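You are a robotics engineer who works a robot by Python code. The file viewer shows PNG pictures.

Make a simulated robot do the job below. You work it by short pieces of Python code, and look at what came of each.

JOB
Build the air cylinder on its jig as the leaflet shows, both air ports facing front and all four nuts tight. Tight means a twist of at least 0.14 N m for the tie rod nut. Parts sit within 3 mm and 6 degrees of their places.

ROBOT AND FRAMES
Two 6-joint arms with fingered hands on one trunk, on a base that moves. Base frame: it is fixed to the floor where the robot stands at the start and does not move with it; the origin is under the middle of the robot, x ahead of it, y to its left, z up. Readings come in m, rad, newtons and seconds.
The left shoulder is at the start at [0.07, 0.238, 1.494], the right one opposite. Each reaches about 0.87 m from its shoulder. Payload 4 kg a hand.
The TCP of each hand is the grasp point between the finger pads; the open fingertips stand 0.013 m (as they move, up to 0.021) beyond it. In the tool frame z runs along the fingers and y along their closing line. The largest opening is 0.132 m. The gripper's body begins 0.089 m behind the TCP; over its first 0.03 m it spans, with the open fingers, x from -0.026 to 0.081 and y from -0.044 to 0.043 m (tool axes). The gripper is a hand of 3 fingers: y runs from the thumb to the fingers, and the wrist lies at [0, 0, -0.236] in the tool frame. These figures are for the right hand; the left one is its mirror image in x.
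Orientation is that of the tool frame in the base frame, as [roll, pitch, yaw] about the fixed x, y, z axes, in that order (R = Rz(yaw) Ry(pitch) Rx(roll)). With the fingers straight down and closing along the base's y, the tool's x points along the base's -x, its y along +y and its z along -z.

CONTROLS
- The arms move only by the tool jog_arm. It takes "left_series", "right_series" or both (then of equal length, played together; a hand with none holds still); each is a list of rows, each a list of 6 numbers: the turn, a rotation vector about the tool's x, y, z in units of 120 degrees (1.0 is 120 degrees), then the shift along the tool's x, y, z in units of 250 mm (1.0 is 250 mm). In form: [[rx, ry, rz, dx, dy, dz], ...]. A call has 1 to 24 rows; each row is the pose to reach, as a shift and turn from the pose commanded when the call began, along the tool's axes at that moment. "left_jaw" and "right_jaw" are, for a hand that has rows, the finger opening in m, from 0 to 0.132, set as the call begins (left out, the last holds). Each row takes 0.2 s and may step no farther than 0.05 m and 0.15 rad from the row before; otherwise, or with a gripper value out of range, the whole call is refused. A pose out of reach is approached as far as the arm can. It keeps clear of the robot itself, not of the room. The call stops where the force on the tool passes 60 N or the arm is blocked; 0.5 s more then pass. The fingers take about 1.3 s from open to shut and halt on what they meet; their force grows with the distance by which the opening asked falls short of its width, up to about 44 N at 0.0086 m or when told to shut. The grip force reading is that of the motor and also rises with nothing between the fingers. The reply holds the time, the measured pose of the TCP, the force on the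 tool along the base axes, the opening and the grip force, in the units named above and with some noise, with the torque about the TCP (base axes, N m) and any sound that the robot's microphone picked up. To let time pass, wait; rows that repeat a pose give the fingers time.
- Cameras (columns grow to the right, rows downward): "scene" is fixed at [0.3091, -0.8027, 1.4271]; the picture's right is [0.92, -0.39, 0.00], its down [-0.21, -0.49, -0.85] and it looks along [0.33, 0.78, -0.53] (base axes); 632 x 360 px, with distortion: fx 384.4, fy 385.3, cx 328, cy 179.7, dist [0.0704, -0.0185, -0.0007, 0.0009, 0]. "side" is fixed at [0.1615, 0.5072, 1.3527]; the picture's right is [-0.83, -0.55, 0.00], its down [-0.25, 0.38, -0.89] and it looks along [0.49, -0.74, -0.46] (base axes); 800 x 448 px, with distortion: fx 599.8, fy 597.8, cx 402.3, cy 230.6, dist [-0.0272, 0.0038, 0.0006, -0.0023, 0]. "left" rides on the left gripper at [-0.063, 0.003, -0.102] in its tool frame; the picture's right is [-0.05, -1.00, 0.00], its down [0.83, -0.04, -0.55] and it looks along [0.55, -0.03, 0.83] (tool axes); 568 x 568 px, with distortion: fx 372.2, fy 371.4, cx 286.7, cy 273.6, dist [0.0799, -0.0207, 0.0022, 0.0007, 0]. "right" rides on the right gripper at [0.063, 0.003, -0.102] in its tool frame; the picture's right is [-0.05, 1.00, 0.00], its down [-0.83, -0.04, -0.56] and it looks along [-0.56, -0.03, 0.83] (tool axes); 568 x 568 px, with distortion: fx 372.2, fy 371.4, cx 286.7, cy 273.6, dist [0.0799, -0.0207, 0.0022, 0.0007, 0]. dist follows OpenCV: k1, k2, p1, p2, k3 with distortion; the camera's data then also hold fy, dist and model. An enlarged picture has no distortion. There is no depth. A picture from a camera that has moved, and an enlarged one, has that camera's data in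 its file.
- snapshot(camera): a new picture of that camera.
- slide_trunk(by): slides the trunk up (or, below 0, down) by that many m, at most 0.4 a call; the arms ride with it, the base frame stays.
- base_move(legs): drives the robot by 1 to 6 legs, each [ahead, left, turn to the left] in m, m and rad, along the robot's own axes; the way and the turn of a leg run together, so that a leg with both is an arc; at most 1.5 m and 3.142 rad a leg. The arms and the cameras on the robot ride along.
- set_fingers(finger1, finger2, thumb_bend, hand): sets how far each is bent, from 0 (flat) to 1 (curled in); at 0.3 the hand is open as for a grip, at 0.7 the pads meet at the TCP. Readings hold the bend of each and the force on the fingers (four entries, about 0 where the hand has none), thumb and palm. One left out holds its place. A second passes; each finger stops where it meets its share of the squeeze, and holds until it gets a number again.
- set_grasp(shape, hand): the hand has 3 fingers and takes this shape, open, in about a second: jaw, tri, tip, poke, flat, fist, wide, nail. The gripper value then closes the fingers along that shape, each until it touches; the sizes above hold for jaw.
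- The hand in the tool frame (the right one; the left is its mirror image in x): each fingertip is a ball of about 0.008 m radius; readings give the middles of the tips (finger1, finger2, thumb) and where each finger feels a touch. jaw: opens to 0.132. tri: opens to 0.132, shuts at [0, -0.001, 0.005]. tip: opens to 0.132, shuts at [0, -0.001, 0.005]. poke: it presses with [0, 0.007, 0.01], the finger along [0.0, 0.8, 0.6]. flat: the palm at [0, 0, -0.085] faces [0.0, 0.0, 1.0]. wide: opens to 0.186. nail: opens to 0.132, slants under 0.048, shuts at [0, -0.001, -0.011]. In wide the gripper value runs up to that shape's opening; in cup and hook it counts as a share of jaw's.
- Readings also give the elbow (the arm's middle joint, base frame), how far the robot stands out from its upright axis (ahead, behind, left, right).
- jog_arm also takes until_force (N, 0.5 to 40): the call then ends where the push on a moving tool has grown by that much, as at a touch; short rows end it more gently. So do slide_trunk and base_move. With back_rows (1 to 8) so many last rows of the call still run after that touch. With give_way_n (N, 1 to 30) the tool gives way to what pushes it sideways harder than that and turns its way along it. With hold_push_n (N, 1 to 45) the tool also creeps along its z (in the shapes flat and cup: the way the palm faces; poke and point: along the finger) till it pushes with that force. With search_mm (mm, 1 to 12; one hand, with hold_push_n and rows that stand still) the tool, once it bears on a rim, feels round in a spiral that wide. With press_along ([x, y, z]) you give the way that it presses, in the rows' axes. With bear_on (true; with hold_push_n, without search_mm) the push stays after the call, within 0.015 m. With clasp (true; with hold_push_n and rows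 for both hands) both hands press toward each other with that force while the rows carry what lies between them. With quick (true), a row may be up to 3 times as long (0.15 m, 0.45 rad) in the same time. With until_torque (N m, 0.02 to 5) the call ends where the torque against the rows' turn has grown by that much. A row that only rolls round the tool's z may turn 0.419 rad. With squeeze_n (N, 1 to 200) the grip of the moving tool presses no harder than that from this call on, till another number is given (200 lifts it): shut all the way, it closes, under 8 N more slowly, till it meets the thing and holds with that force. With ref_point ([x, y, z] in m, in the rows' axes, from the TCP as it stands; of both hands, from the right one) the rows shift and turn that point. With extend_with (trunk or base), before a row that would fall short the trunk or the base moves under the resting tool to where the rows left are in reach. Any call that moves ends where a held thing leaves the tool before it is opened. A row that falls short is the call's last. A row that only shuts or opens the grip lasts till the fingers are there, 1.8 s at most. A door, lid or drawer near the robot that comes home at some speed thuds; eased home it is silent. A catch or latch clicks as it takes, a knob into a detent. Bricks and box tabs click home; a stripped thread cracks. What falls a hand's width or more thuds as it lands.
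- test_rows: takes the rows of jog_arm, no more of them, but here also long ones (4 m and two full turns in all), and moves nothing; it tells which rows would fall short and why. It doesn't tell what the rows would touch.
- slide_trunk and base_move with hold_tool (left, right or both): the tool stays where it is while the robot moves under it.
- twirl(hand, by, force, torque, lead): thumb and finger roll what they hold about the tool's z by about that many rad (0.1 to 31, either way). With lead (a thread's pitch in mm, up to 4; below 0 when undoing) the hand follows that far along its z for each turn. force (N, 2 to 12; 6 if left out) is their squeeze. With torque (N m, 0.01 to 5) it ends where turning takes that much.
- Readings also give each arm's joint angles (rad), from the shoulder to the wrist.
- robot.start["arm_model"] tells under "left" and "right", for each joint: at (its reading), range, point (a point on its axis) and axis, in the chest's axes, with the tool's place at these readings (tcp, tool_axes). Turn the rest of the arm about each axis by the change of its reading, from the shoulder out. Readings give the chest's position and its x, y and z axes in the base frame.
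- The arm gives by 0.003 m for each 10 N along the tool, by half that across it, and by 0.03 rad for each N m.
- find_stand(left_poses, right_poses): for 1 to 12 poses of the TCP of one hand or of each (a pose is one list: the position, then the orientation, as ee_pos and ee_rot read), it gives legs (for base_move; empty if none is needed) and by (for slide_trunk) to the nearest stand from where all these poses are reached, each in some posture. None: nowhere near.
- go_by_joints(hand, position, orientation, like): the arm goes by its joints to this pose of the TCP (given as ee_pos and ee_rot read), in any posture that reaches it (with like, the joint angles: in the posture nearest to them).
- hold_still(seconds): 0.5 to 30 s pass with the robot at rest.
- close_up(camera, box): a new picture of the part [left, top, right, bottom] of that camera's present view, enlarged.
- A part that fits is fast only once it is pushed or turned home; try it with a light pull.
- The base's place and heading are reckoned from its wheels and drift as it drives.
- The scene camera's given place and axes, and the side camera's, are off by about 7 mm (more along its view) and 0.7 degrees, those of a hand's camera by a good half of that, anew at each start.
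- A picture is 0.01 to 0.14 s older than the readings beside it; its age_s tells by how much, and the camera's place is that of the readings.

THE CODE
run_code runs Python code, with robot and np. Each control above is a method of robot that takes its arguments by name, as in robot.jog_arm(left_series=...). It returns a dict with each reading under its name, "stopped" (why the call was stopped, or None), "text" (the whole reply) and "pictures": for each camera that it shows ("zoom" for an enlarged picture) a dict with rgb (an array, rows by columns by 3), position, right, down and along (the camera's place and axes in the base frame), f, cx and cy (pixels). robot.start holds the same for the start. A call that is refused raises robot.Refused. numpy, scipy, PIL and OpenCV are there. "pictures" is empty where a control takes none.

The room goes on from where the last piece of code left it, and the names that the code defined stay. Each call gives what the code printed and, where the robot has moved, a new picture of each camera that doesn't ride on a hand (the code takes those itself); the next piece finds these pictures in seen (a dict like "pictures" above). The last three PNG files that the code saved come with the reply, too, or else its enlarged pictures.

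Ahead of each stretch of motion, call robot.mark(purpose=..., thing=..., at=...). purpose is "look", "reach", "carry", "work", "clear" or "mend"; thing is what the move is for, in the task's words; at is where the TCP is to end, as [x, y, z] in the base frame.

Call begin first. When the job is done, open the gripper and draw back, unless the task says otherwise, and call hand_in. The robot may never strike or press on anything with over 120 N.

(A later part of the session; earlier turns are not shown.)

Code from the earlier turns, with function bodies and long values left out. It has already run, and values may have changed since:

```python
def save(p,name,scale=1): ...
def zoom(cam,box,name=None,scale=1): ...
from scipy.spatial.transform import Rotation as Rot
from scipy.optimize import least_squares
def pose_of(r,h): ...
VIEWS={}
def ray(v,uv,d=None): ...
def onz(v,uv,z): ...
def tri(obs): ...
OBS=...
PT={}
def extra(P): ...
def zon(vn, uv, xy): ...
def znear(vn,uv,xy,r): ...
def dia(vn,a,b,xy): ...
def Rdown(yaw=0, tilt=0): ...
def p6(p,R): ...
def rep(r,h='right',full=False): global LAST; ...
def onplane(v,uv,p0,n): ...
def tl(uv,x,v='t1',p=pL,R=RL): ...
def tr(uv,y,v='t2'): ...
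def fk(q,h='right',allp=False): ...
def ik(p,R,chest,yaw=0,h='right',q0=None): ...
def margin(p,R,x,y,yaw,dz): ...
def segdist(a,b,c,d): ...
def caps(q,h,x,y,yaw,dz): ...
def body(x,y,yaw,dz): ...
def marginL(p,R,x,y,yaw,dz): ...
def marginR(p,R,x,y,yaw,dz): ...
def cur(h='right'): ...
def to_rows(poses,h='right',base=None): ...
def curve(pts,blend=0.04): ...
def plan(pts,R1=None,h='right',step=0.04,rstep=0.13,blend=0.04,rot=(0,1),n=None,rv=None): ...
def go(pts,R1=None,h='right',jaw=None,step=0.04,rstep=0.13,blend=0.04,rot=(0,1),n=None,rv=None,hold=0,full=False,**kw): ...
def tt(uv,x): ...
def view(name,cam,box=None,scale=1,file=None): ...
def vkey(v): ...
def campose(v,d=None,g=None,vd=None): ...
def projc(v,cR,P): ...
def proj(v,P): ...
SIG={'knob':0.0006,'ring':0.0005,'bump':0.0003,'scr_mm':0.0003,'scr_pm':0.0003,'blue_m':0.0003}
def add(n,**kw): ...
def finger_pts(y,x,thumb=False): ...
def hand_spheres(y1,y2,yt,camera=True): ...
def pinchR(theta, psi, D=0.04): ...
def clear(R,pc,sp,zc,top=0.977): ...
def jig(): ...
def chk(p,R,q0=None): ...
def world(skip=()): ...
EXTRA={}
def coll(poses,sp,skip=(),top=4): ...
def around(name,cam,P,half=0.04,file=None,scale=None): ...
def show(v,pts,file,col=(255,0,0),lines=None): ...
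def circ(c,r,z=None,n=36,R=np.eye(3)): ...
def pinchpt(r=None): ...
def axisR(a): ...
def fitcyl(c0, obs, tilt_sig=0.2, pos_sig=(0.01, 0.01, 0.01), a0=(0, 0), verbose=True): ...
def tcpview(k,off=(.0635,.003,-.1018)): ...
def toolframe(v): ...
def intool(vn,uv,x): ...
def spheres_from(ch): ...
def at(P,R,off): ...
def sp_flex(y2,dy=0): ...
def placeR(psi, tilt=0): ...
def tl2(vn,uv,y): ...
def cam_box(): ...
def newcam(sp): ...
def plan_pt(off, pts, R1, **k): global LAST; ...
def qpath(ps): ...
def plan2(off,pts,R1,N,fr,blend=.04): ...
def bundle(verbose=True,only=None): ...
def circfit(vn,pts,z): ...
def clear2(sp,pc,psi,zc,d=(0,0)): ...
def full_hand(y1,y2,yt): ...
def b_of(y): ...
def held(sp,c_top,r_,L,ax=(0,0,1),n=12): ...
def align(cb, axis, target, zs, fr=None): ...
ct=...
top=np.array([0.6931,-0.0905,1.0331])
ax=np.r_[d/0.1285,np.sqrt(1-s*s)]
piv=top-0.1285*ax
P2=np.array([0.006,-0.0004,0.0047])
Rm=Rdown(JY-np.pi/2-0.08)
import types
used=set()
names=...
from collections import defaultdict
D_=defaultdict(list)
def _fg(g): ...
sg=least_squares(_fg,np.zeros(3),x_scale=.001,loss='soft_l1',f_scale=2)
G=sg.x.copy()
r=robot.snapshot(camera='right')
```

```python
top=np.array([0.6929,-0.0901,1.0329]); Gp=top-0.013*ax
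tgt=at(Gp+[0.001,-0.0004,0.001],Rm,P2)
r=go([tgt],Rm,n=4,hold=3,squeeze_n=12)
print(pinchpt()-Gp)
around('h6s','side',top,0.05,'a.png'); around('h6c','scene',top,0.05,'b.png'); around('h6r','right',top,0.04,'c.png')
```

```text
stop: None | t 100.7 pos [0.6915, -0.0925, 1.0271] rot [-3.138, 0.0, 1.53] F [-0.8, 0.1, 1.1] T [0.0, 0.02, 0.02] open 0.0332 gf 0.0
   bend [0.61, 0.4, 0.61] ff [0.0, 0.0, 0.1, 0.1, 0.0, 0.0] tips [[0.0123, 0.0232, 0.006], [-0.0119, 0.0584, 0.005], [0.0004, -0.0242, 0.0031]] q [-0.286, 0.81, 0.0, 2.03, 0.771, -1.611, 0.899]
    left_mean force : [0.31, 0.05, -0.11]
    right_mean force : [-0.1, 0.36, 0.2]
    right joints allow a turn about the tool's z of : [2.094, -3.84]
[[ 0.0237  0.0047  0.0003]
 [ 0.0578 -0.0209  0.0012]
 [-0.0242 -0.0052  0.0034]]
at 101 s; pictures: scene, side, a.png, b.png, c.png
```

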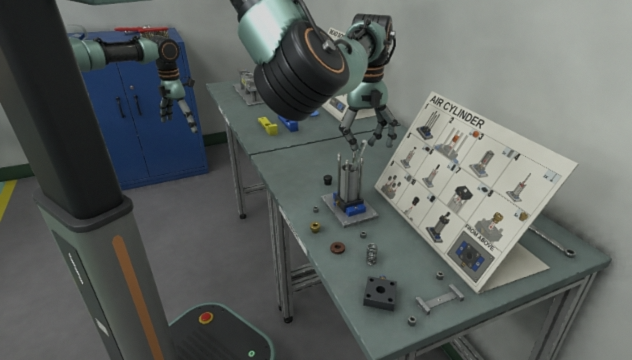

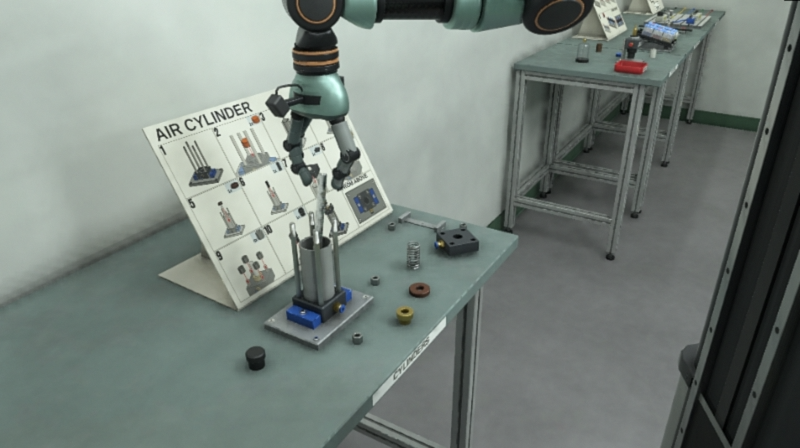

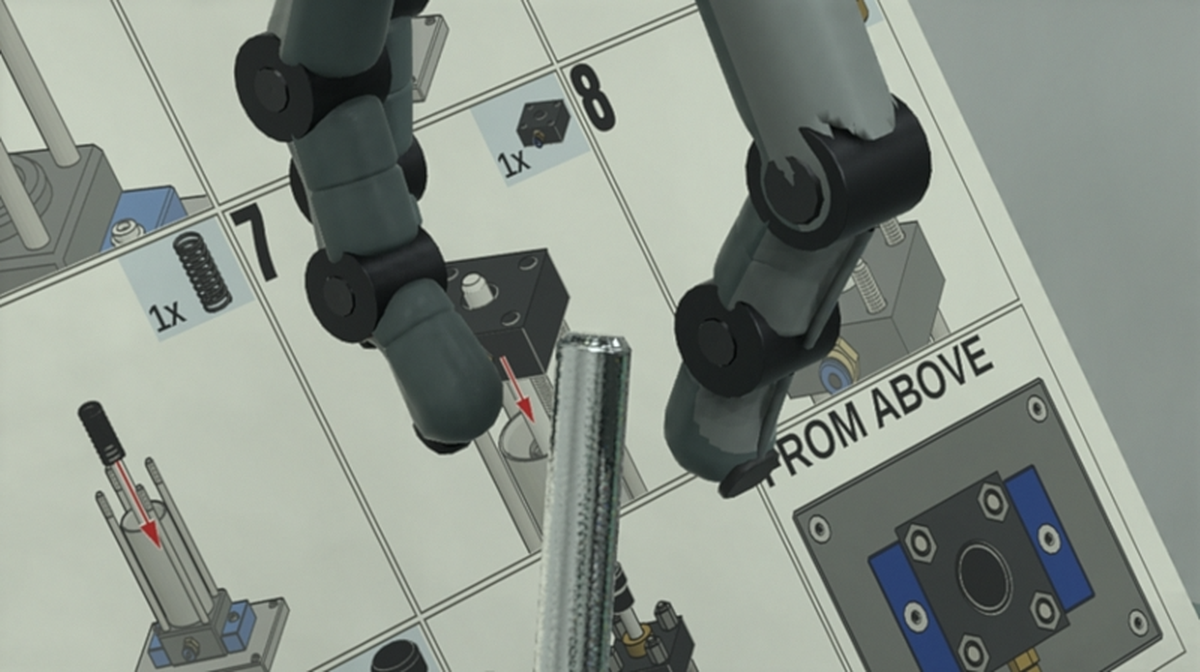

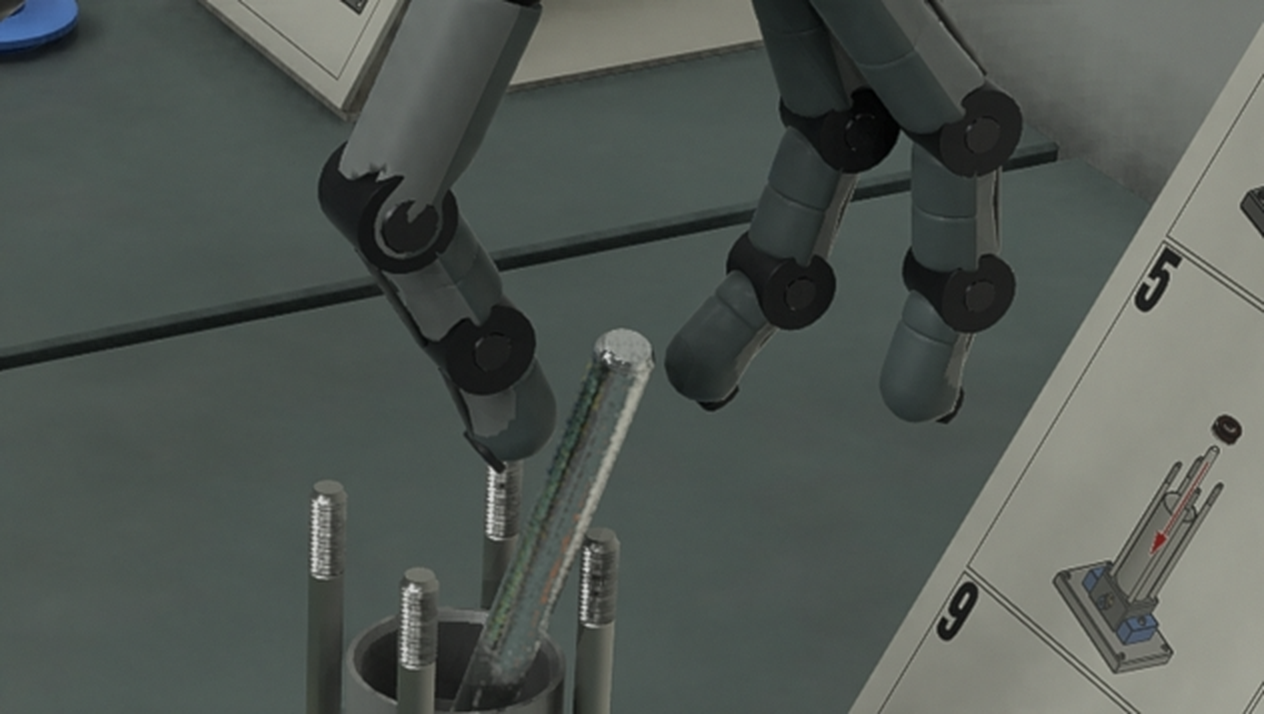

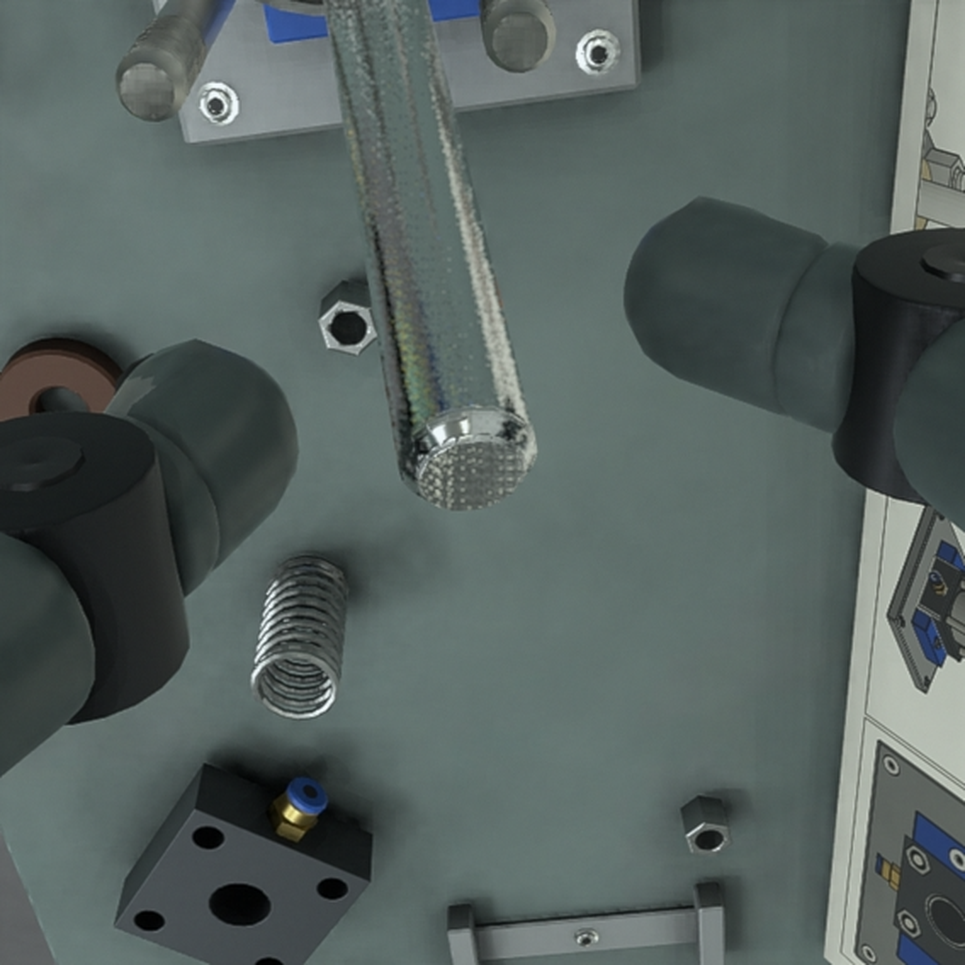

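```python
t1=tri({'h6s':(455,397),'h6c':(703,365)}); tt_=tri({'h6s':(714,430),'h6c':(514,419)}); tp=tri({'h6s':(594,338),'h6c':(626,345)})
mid=(t1+tt_)/2; e=mid-tp; e-=ax*(e@ax); print(t1,tt_,tp,'mid off axis mm',e*1000,'depth',(tp-mid)@ax)
if np.linalg.norm(e)<0.0025:
    r=rep(robot.set_fingers(finger1=b_of(4),thumb_bend=b_of(10.8),hand='right'))
    around('h7s','side',top,0.05,'a.png'); around('h7c','scene',top,0.05,'b.png'); around('h7r','right',top,0.04,'c.png')
```

```text
[ 0.7151 -0.081   1.0206] [ 0.6694 -0.0903  1.022 ] [ 0.6928 -0.0898  1.0328] mid off axis mm [ 0.7383  0.2108 -0.0121] depth 0.012250696224507491
stop: None | t 102.0 pos [0.6917, -0.0927, 1.0273] rot [-3.138, 0.0, 1.53] F [0.6, 0.1, 0.7] T [0.01, -0.04, -0.05] open 0.0106 gf 3.1
   bend [0.69, 0.4, 0.68] ff [3.0, 0.0, 0.0, 0.0, 2.6, 0.1] tips [[0.0119, 0.0093, 0.005], [-0.0119, 0.0584, 0.005], [0.0, -0.0138, 0.0054]] q [-0.286, 0.812, 0.0, 2.03, 0.771, -1.611, 0.899]
    left_mean force : [-0.04, 0.12, -0.01]
    right_mean force : [-0.05, 0.22, -0.05]
    right_touch : [[0.0081, 0.0043, 0.0052], None, [0.0028, -0.0067, 0.0049]]
at 102 s; pictures: scene, side, a.png, b.png, c.png
```

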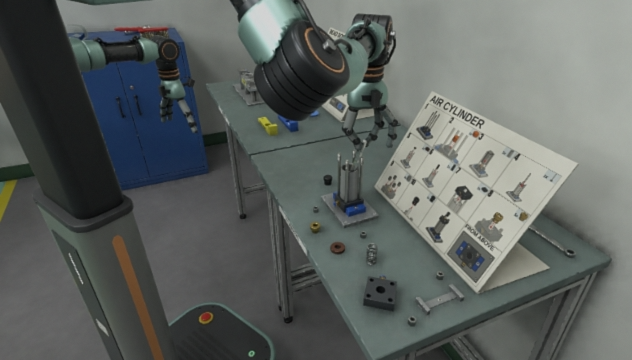

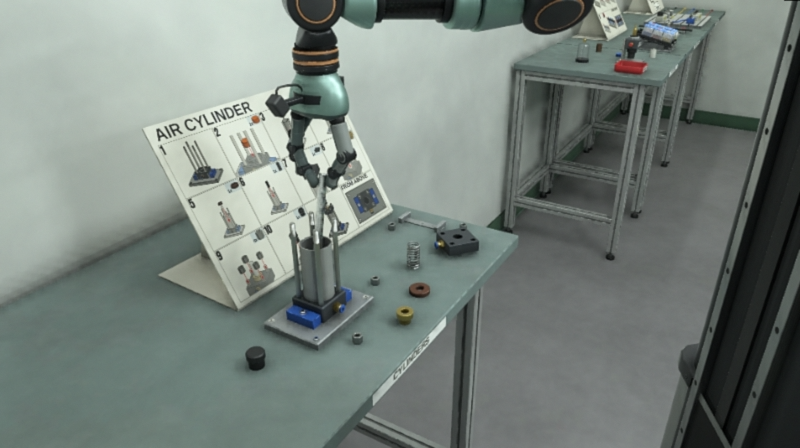

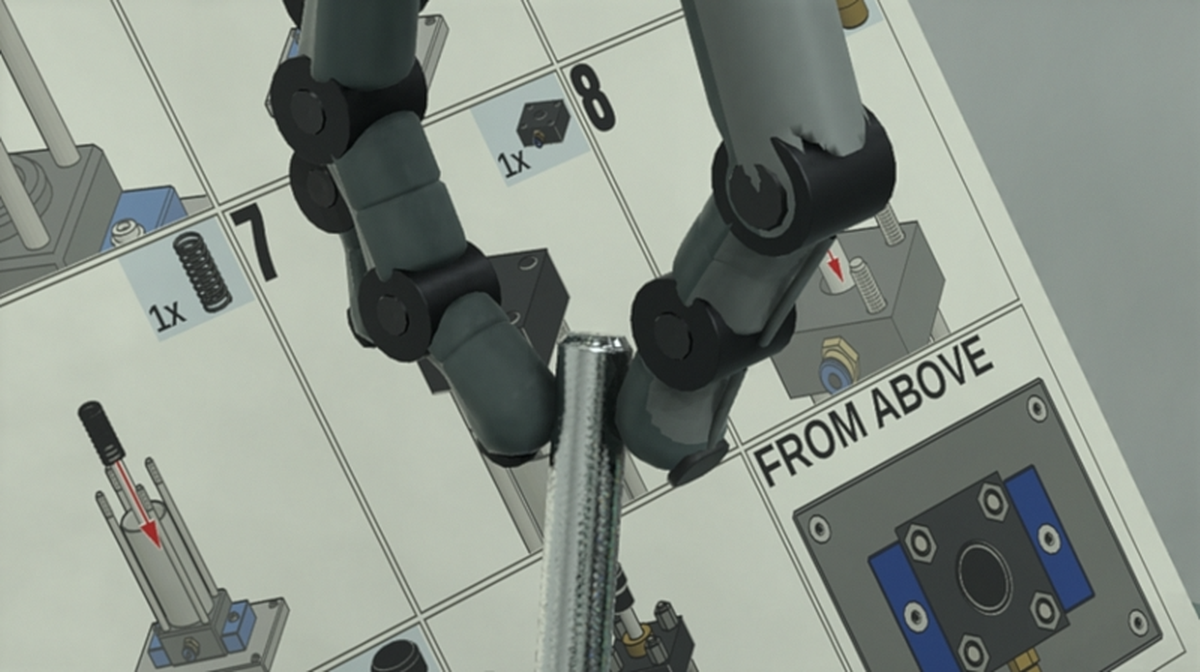

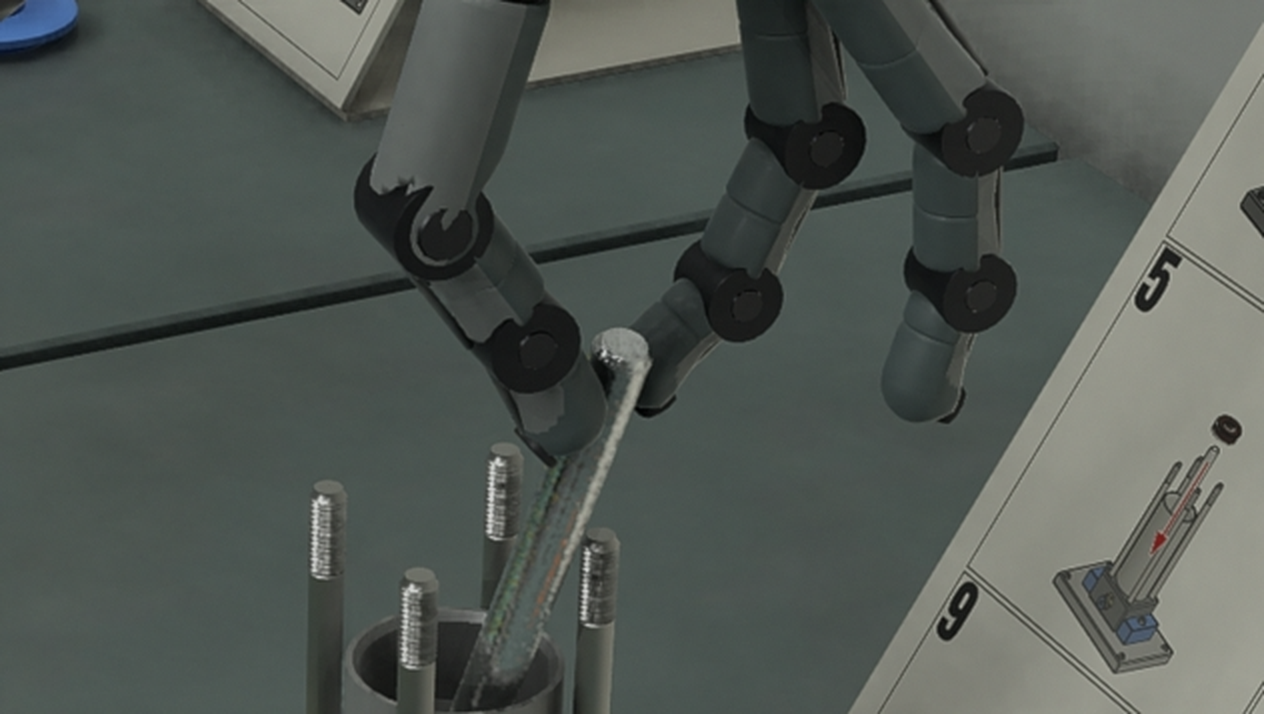

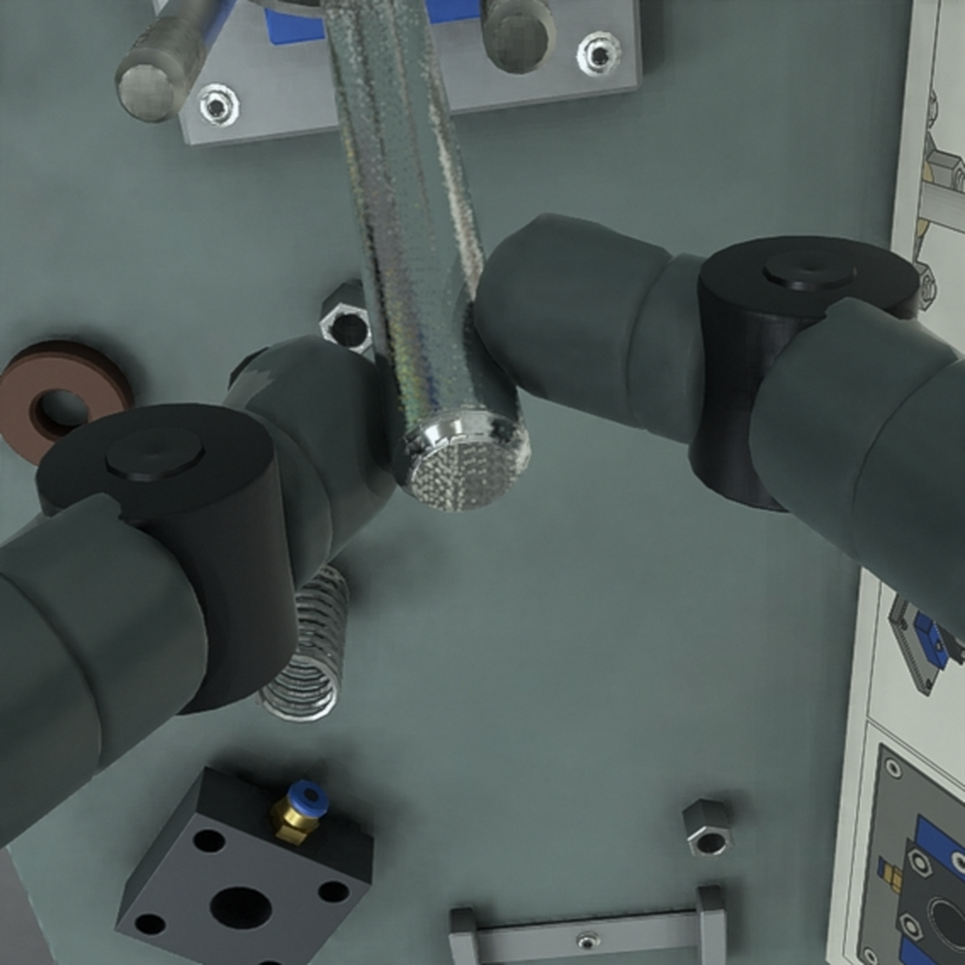

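```python
p,R=cur(); g0=top-0.0123*ax+[-0.0006,0,0]; rv=np.cross(ax,[0,0,1.]); rv=rv/np.linalg.norm(rv)*np.arccos(ax[2])
L_=np.linalg.norm(g0-piv); g1=piv+[0,0,L_]
ps=[]
for f_ in np.linspace(0,1,10)[1:]:
    g=piv+Rot.from_rotvec(rv*f_).as_matrix()@(g0-piv); g=g+f_*(g1-(piv+Rot.from_rotvec(rv).as_matrix()@(g0-piv)))
    ps.append((p+g-g0-[0,0,0.002*f_],R))
qpath(ps)
r=rep(robot.jog_arm(right_series=to_rows(ps),until_force=4))
P=np.array([*ct[:2],0.99])
around('h8s','side',P,0.065,'a.png'); around('h8c','scene',P,0.065,'b.png'); around('h8r','right',P,0.05,'c.png')
```

```text
q min [-0.27  0.6   0.    2.03  0.6  -1.77  0.85  0.  ] max [-0.2   0.78  0.    2.06  0.75 -1.64  0.89  0.  ] max step [0.01 0.02 0.   0.01 0.02 0.02 0.01 0.  ]
stop: stopped in row 5 (right hand): the held thing left the tool; the commanded pose is now the measured one | t 103.4 pos [0.6862, -0.0807, 1.03] rot [-3.136, 0.0, 1.53] F [-0.4, 1.0, -1.0] T [0.04, 0.04, 0.01] open 0.0049 gf 0.1
   bend [0.72, 0.4, 0.68] ff [0.0, 0.0, 0.1, 0.0, 0.1, 0.1] tips [[0.0121, 0.0037, 0.0032], [-0.0119, 0.0584, 0.005], [0.0005, -0.0117, 0.0041]] q [-0.258, 0.744, 0.0, 2.049, 0.721, -1.672, 0.89]
    right joints allow a turn about the tool's z of : [2.094, -3.84]
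    stopped in row 5 (right hand) : the held thing left the tool; the commanded pose is now the measured one
at 103 s; pictures: scene, side, a.png, b.png, c.png
```

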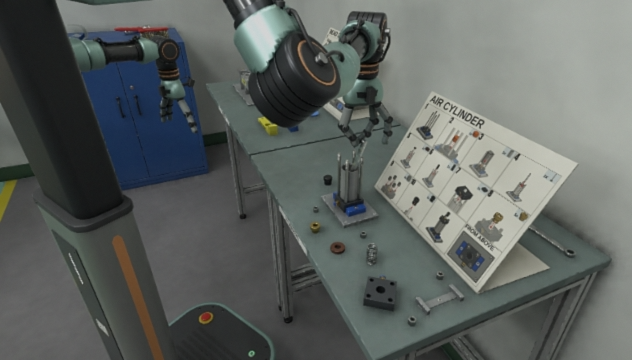

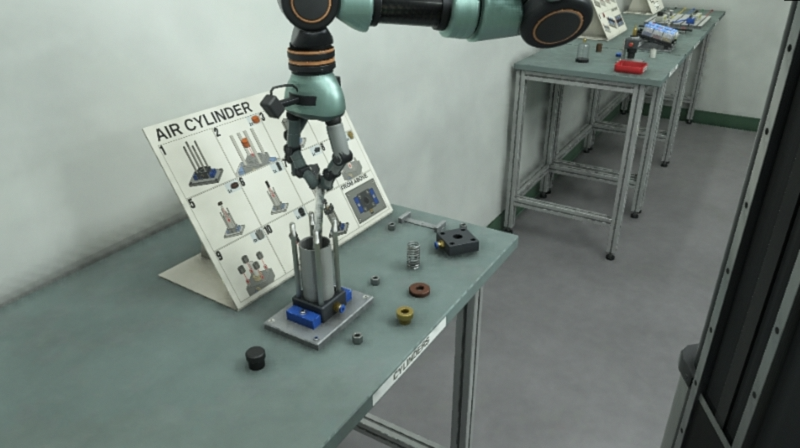

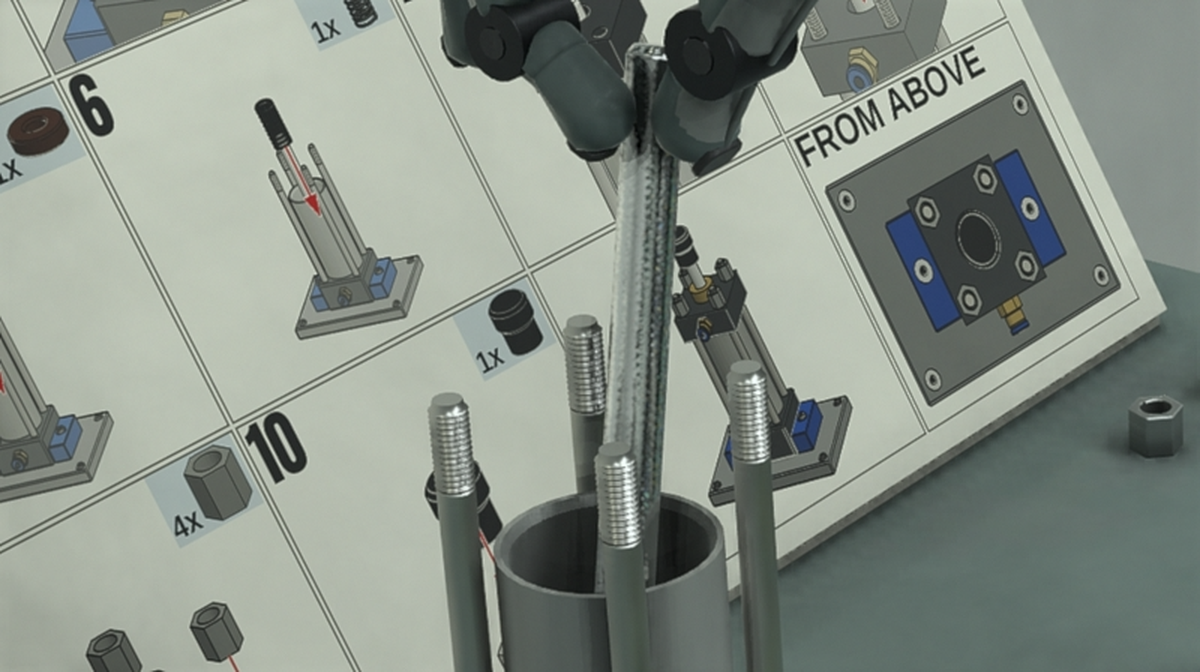

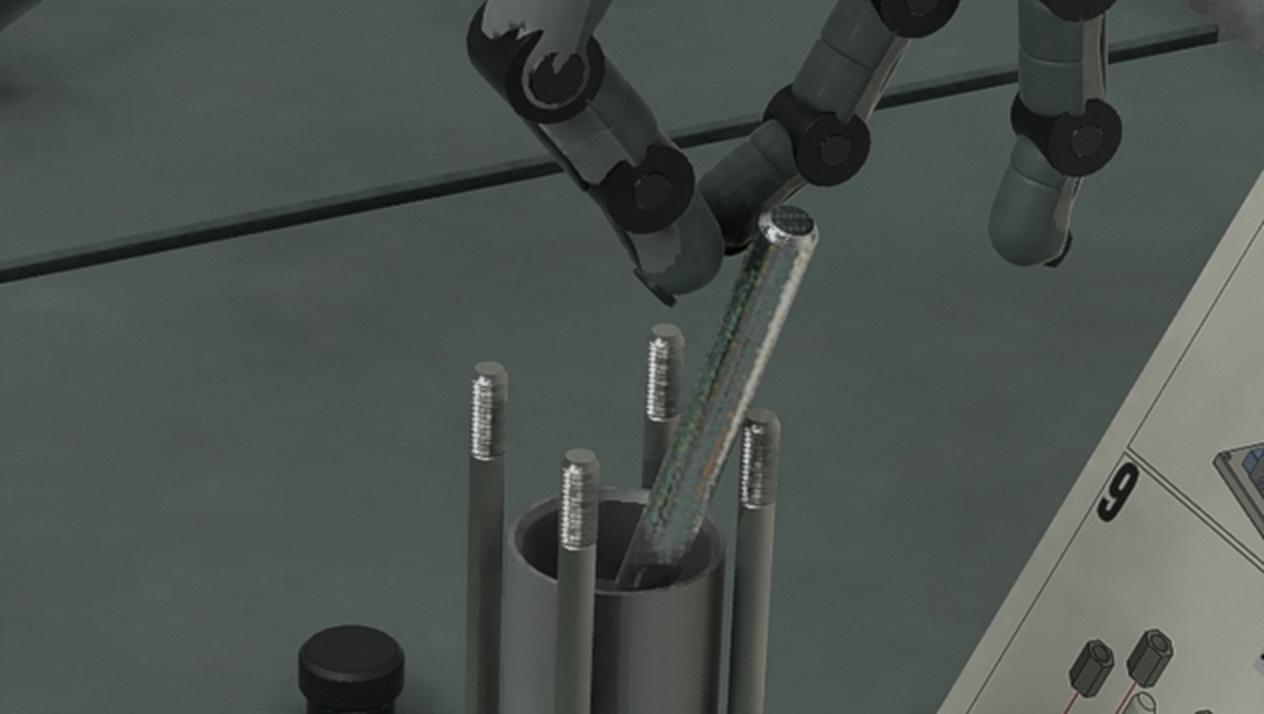

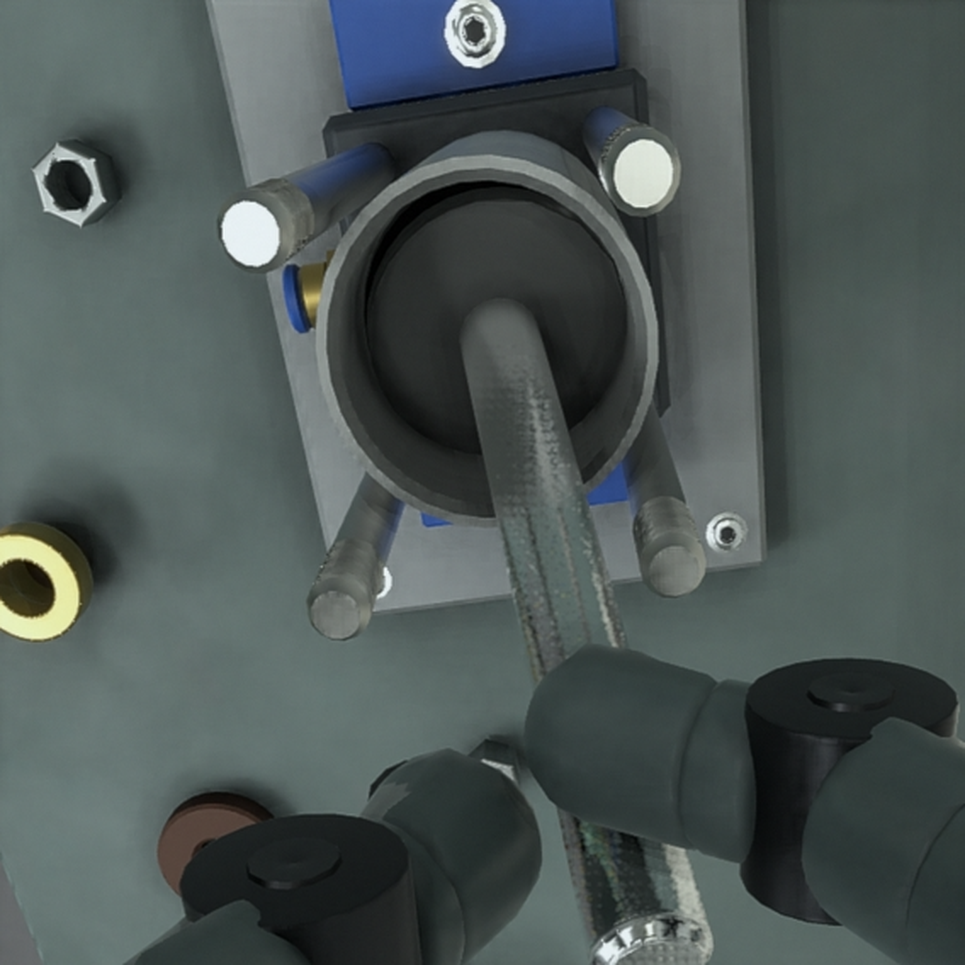

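```python
top=tri({'h8s':(655,48),'h8c':(793,219)}); print(top)
top=np.array([0.6929,-0.0902,1.0330])
dd_=top[:2]-ct[:2]; uu=np.r_[dd_/np.linalg.norm(dd_),0]
PV=np.array([0.0139,-0.0101,0.004]); Rv=Rdown(np.radians(-109.3))
print(Rv@np.array([.79,-.61,0]),-uu)
on=lambda z: piv+ax*(z-piv[2])/ax[2]
p,R=cur(); v0=p+R@PV; print(v0)
ps=plan_pt(PV,[v0+[0,0,0.027],top+uu*0.014+[0,0,0.018],on(1.028)+uu*0.008,on(0.999)+uu*0.005],Rv,step=0.014,blend=0.012,rot=(0.15,0.7))
for k in [k for k in EXTRA if k.startswith('lean')]: EXTRA.pop(k)
def rodclear(ps,sp):
    out=[]
    for p,R in ps:
        W=sp[1]@R.T+p; t=np.clip((W-piv)@ax,0,0.1285); dv=W-piv-np.outer(t,ax); al=dv@ax; ra=np.linalg.norm(dv-np.outer(al,ax),axis=1)-.006
        dd=np.where(al>1e-6,np.hypot(np.maximum(ra,0),al),ra)-sp[2]; j=dd.argmin(); out.append((round(float(dd[j])*1000,1),str(sp[0][j])))
    return out
sp=full_hand(3.7,58,11.7); qpath(ps); coll(ps,sp); print(rodclear([cur()]+ps,sp))
push=[(at(on(0.999)*(1-f_)+f_*np.array([*ct[:2],0.999]),Rv,PV),Rv) for f_ in np.linspace(0,1,9)]
coll(ps+push,sp); print(rodclear(push[:1],sp))
```

```text
[ 0.6948 -0.0885  1.0331]
[-0.3146  0.9472  0.    ] [-0.314   0.9494 -0.    ]
[ 0.6767 -0.0664  1.0261]
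q min [-0.34  0.75  0.    1.95  0.72 -1.69  0.9   0.  ] max [-0.25  1.03  0.    2.09  0.95 -1.5   1.21  0.  ] max step [0.03 0.08 0.   0.03 0.07 0.07 0.1  0.  ]
clearance [('tr_pm', (17.3, 'f1', 9)), ('tr_mm', (28.7, 'th', 9)), ('tubeJ', (50.8, 'f1', 9)), ('tr_pp', (52.9, 'f1', 0))]
[(3.8, 'f1'), (5.6, 'f1'), (9.2, 'f1'), (10.0, 'f1'), (9.3, 'f1'), (13.7, 'f1'), (9.4, 'f1'), (3.8, 'th'), (2.7, 'th'), (2.2, 'th'), (1.9, 'th')]
clearance [('tr_pm', (10.6, 'f1', 14)), ('tr_mm', (14.5, 'th', 17)), ('tr_pp', (23.0, 'f1', 18)), ('tr_mp', (29.1, 'th', 18))]
[(-1.0, 'th')]
at 103 s; pictures: none, as the robot has not moved
```

```python
c,Ra=fitcyl(top,[('h8c',('p',0),[(793,219)]),('h8s',('s',.006),[(617,200),(675,200),(607,400),(665,400)]),('h8c',('s',.006),[(738,280),(799,280),(661,480),(716,480)])],tilt_sig=.03,a0=(0.33,0.11))
print(c-0.1285*Ra[:,2])
top=c.copy(); dd_=top[:2]-ct[:2]; s_=np.linalg.norm(dd_)/0.1285; ax=np.r_[dd_/0.1285,np.sqrt(1-s_*s_)]; piv=top-0.1285*ax; uu=np.r_[dd_/np.linalg.norm(dd_),0]; print(top,ax,piv,np.degrees(np.arctan2(-uu[1],-uu[0])))
```

```text
centre [ 0.6948 -0.0888  1.0338] axis [ 0.1162 -0.3075  0.9444] sd mm [0.2047 0.3557 0.2573] sd rad [0.0062 0.0051]
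    h8c ('p', 0) [-0.05 -0.02]
    h8s ('s', 0.006) [-0.29 -0.29 -0.26 -0.24]
    h8c ('s', 0.006) [-0.42 -0.53 -0.48 -1.13]
[ 0.6799 -0.0493  0.9124]
[ 0.6948 -0.0888  1.0338] [ 0.121  -0.3094  0.9432] [ 0.6793 -0.049   0.9126] 111.35398741662509
at 103 s; pictures: none, as the robot has not moved
```

```python
Rv=Rdown(np.radians(111.35-37.7-180))
ps=plan_pt(PV,[v0+[0,0,0.027],top+uu*0.015+[0,0,0.018],on(1.028)+uu*0.009,on(0.999)+uu*0.006],Rv,step=0.014,blend=0.012,rot=(0.15,0.7))
coll(ps,sp); print(rodclear([cur()]+ps,sp))
robot.mark(purpose='mend',thing='piston',at=[float(a) for a in at([*ct[:2],0.999],Rv,PV)])
r=rep(robot.jog_arm(right_series=to_rows(ps),squeeze_n=40))
P=np.array([0.69,-0.07,0.995])
around('h9s','side',P,0.05,'a.png'); around('h9c','scene',P,0.05,'b.png'); around('h9r','right',P,0.05,'c.png')
```

```text
clearance [('tr_pm', (16.7, 'f1', 9)), ('tr_mm', (29.9, 'th', 9)), ('tubeJ', (50.9, 'f1', 9)), ('tr_pp', (52.3, 'f1', 9))]
[(2.3, 'f1'), (4.2, 'f1'), (7.7, 'f1'), (8.9, 'f1'), (9.3, 'f1'), (14.4, 'f1'), (10.4, 'f1'), (4.6, 'th'), (3.4, 'th'), (2.8, 'th'), (2.5, 'th')]
stop: None | t 105.8 pos [0.701, -0.0977, 1.0033] rot [3.141, 0.001, 1.286] F [-0.4, -0.3, 0.0] T [0.01, 0.0, 0.04] open 0.0057 gf 0.0
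   bend [0.72, 0.4, 0.68] ff [0.1, 0.0, 0.1, 0.0, 0.1, 0.0] tips [[0.0121, 0.0037, 0.0032], [-0.0119, 0.0584, 0.005], [-0.0001, -0.0129, 0.0044]] q [-0.272, 0.75, 0.0, 1.946, 0.716, -1.578, 1.068]
    right joints allow a turn about the tool's z of : [1.92, -4.014]
at 106 s; pictures: scene, side, a.png, b.png, c.png
```

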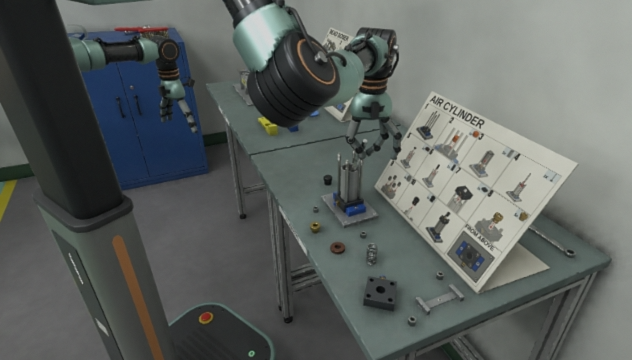

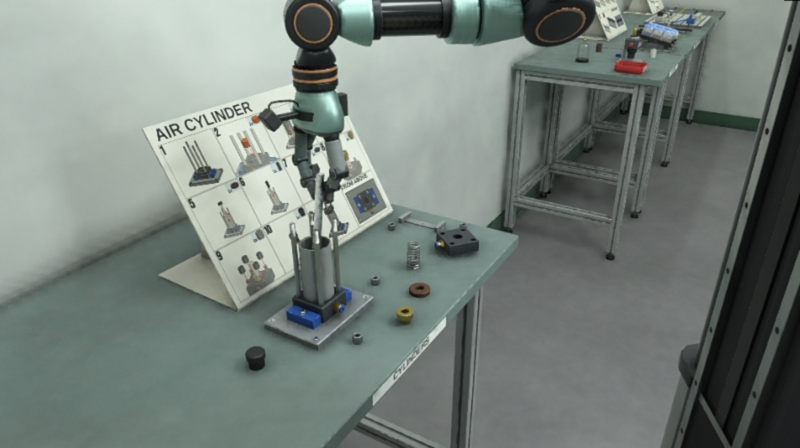

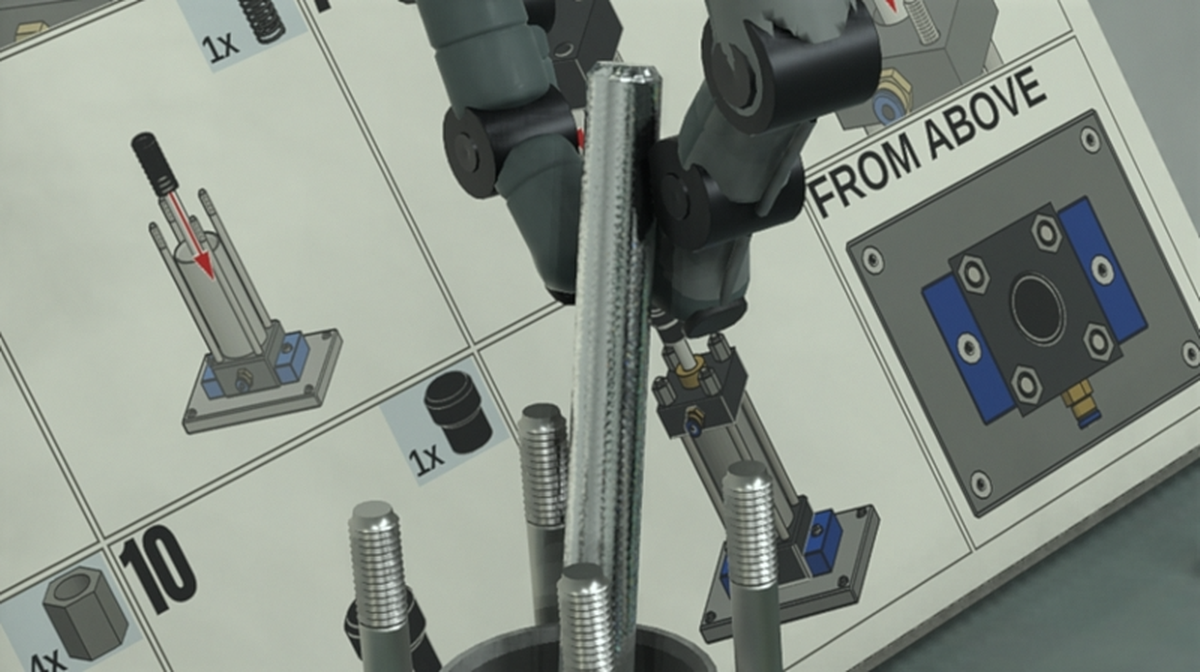

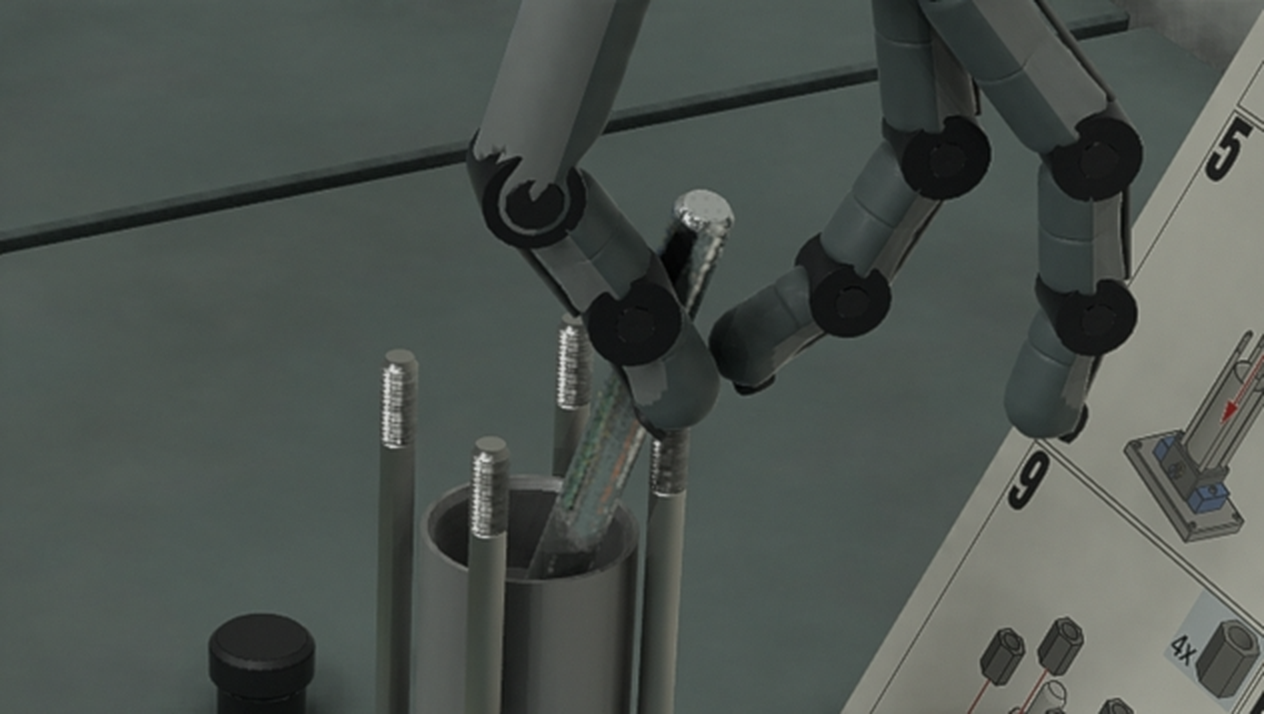

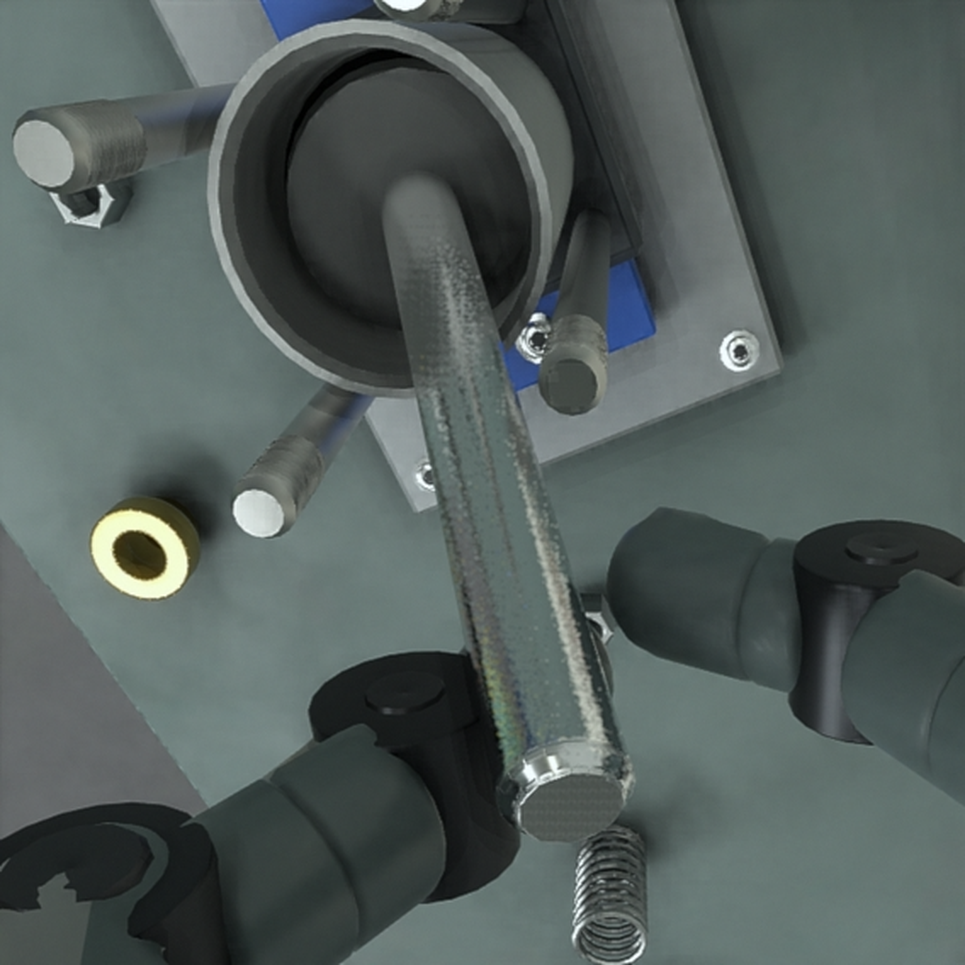

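```python
p,R=cur(); endV=at([*ct[:2],0.999],R,PV)+uu*0.002; dv=endV-p; print(dv,np.linalg.norm(dv))
ps=[(p+dv*f_,R) for f_ in np.linspace(0,0.5,7)[1:]]
r=rep(robot.jog_arm(right_series=to_rows(ps),until_force=15))
around('i1s','side',P,0.06,'a.png'); around('i1c','scene',P,0.06,'b.png'); around('i1r','right',P,0.05,'c.png')
```

```text
[-0.0152  0.0306 -0.0003] 0.03419927469157219
stop: None | t 107.5 pos [0.6931, -0.0826, 1.0043] rot [3.141, 0.001, 1.286] F [-0.6, -2.4, 0.4] T [0.03, 0.0, -0.03] open 0.0081 gf 2.5
   bend [0.71, 0.4, 0.7] ff [2.5, 0.0, 0.1, 0.0, 2.7, 0.0] tips [[0.0122, 0.0068, 0.0038], [-0.0119, 0.0584, 0.005], [0.0004, -0.0129, 0.0057]] q [-0.257, 0.682, 0.0, 1.972, 0.654, -1.63, 1.065]
    right_touch : [[0.0114, 0.0, 0.0037], None, [0.0063, -0.0093, 0.0052]]
    right joints allow a turn about the tool's z of : [1.92, -4.014]
at 107 s; pictures: scene, side, a.png, b.png, c.png
```

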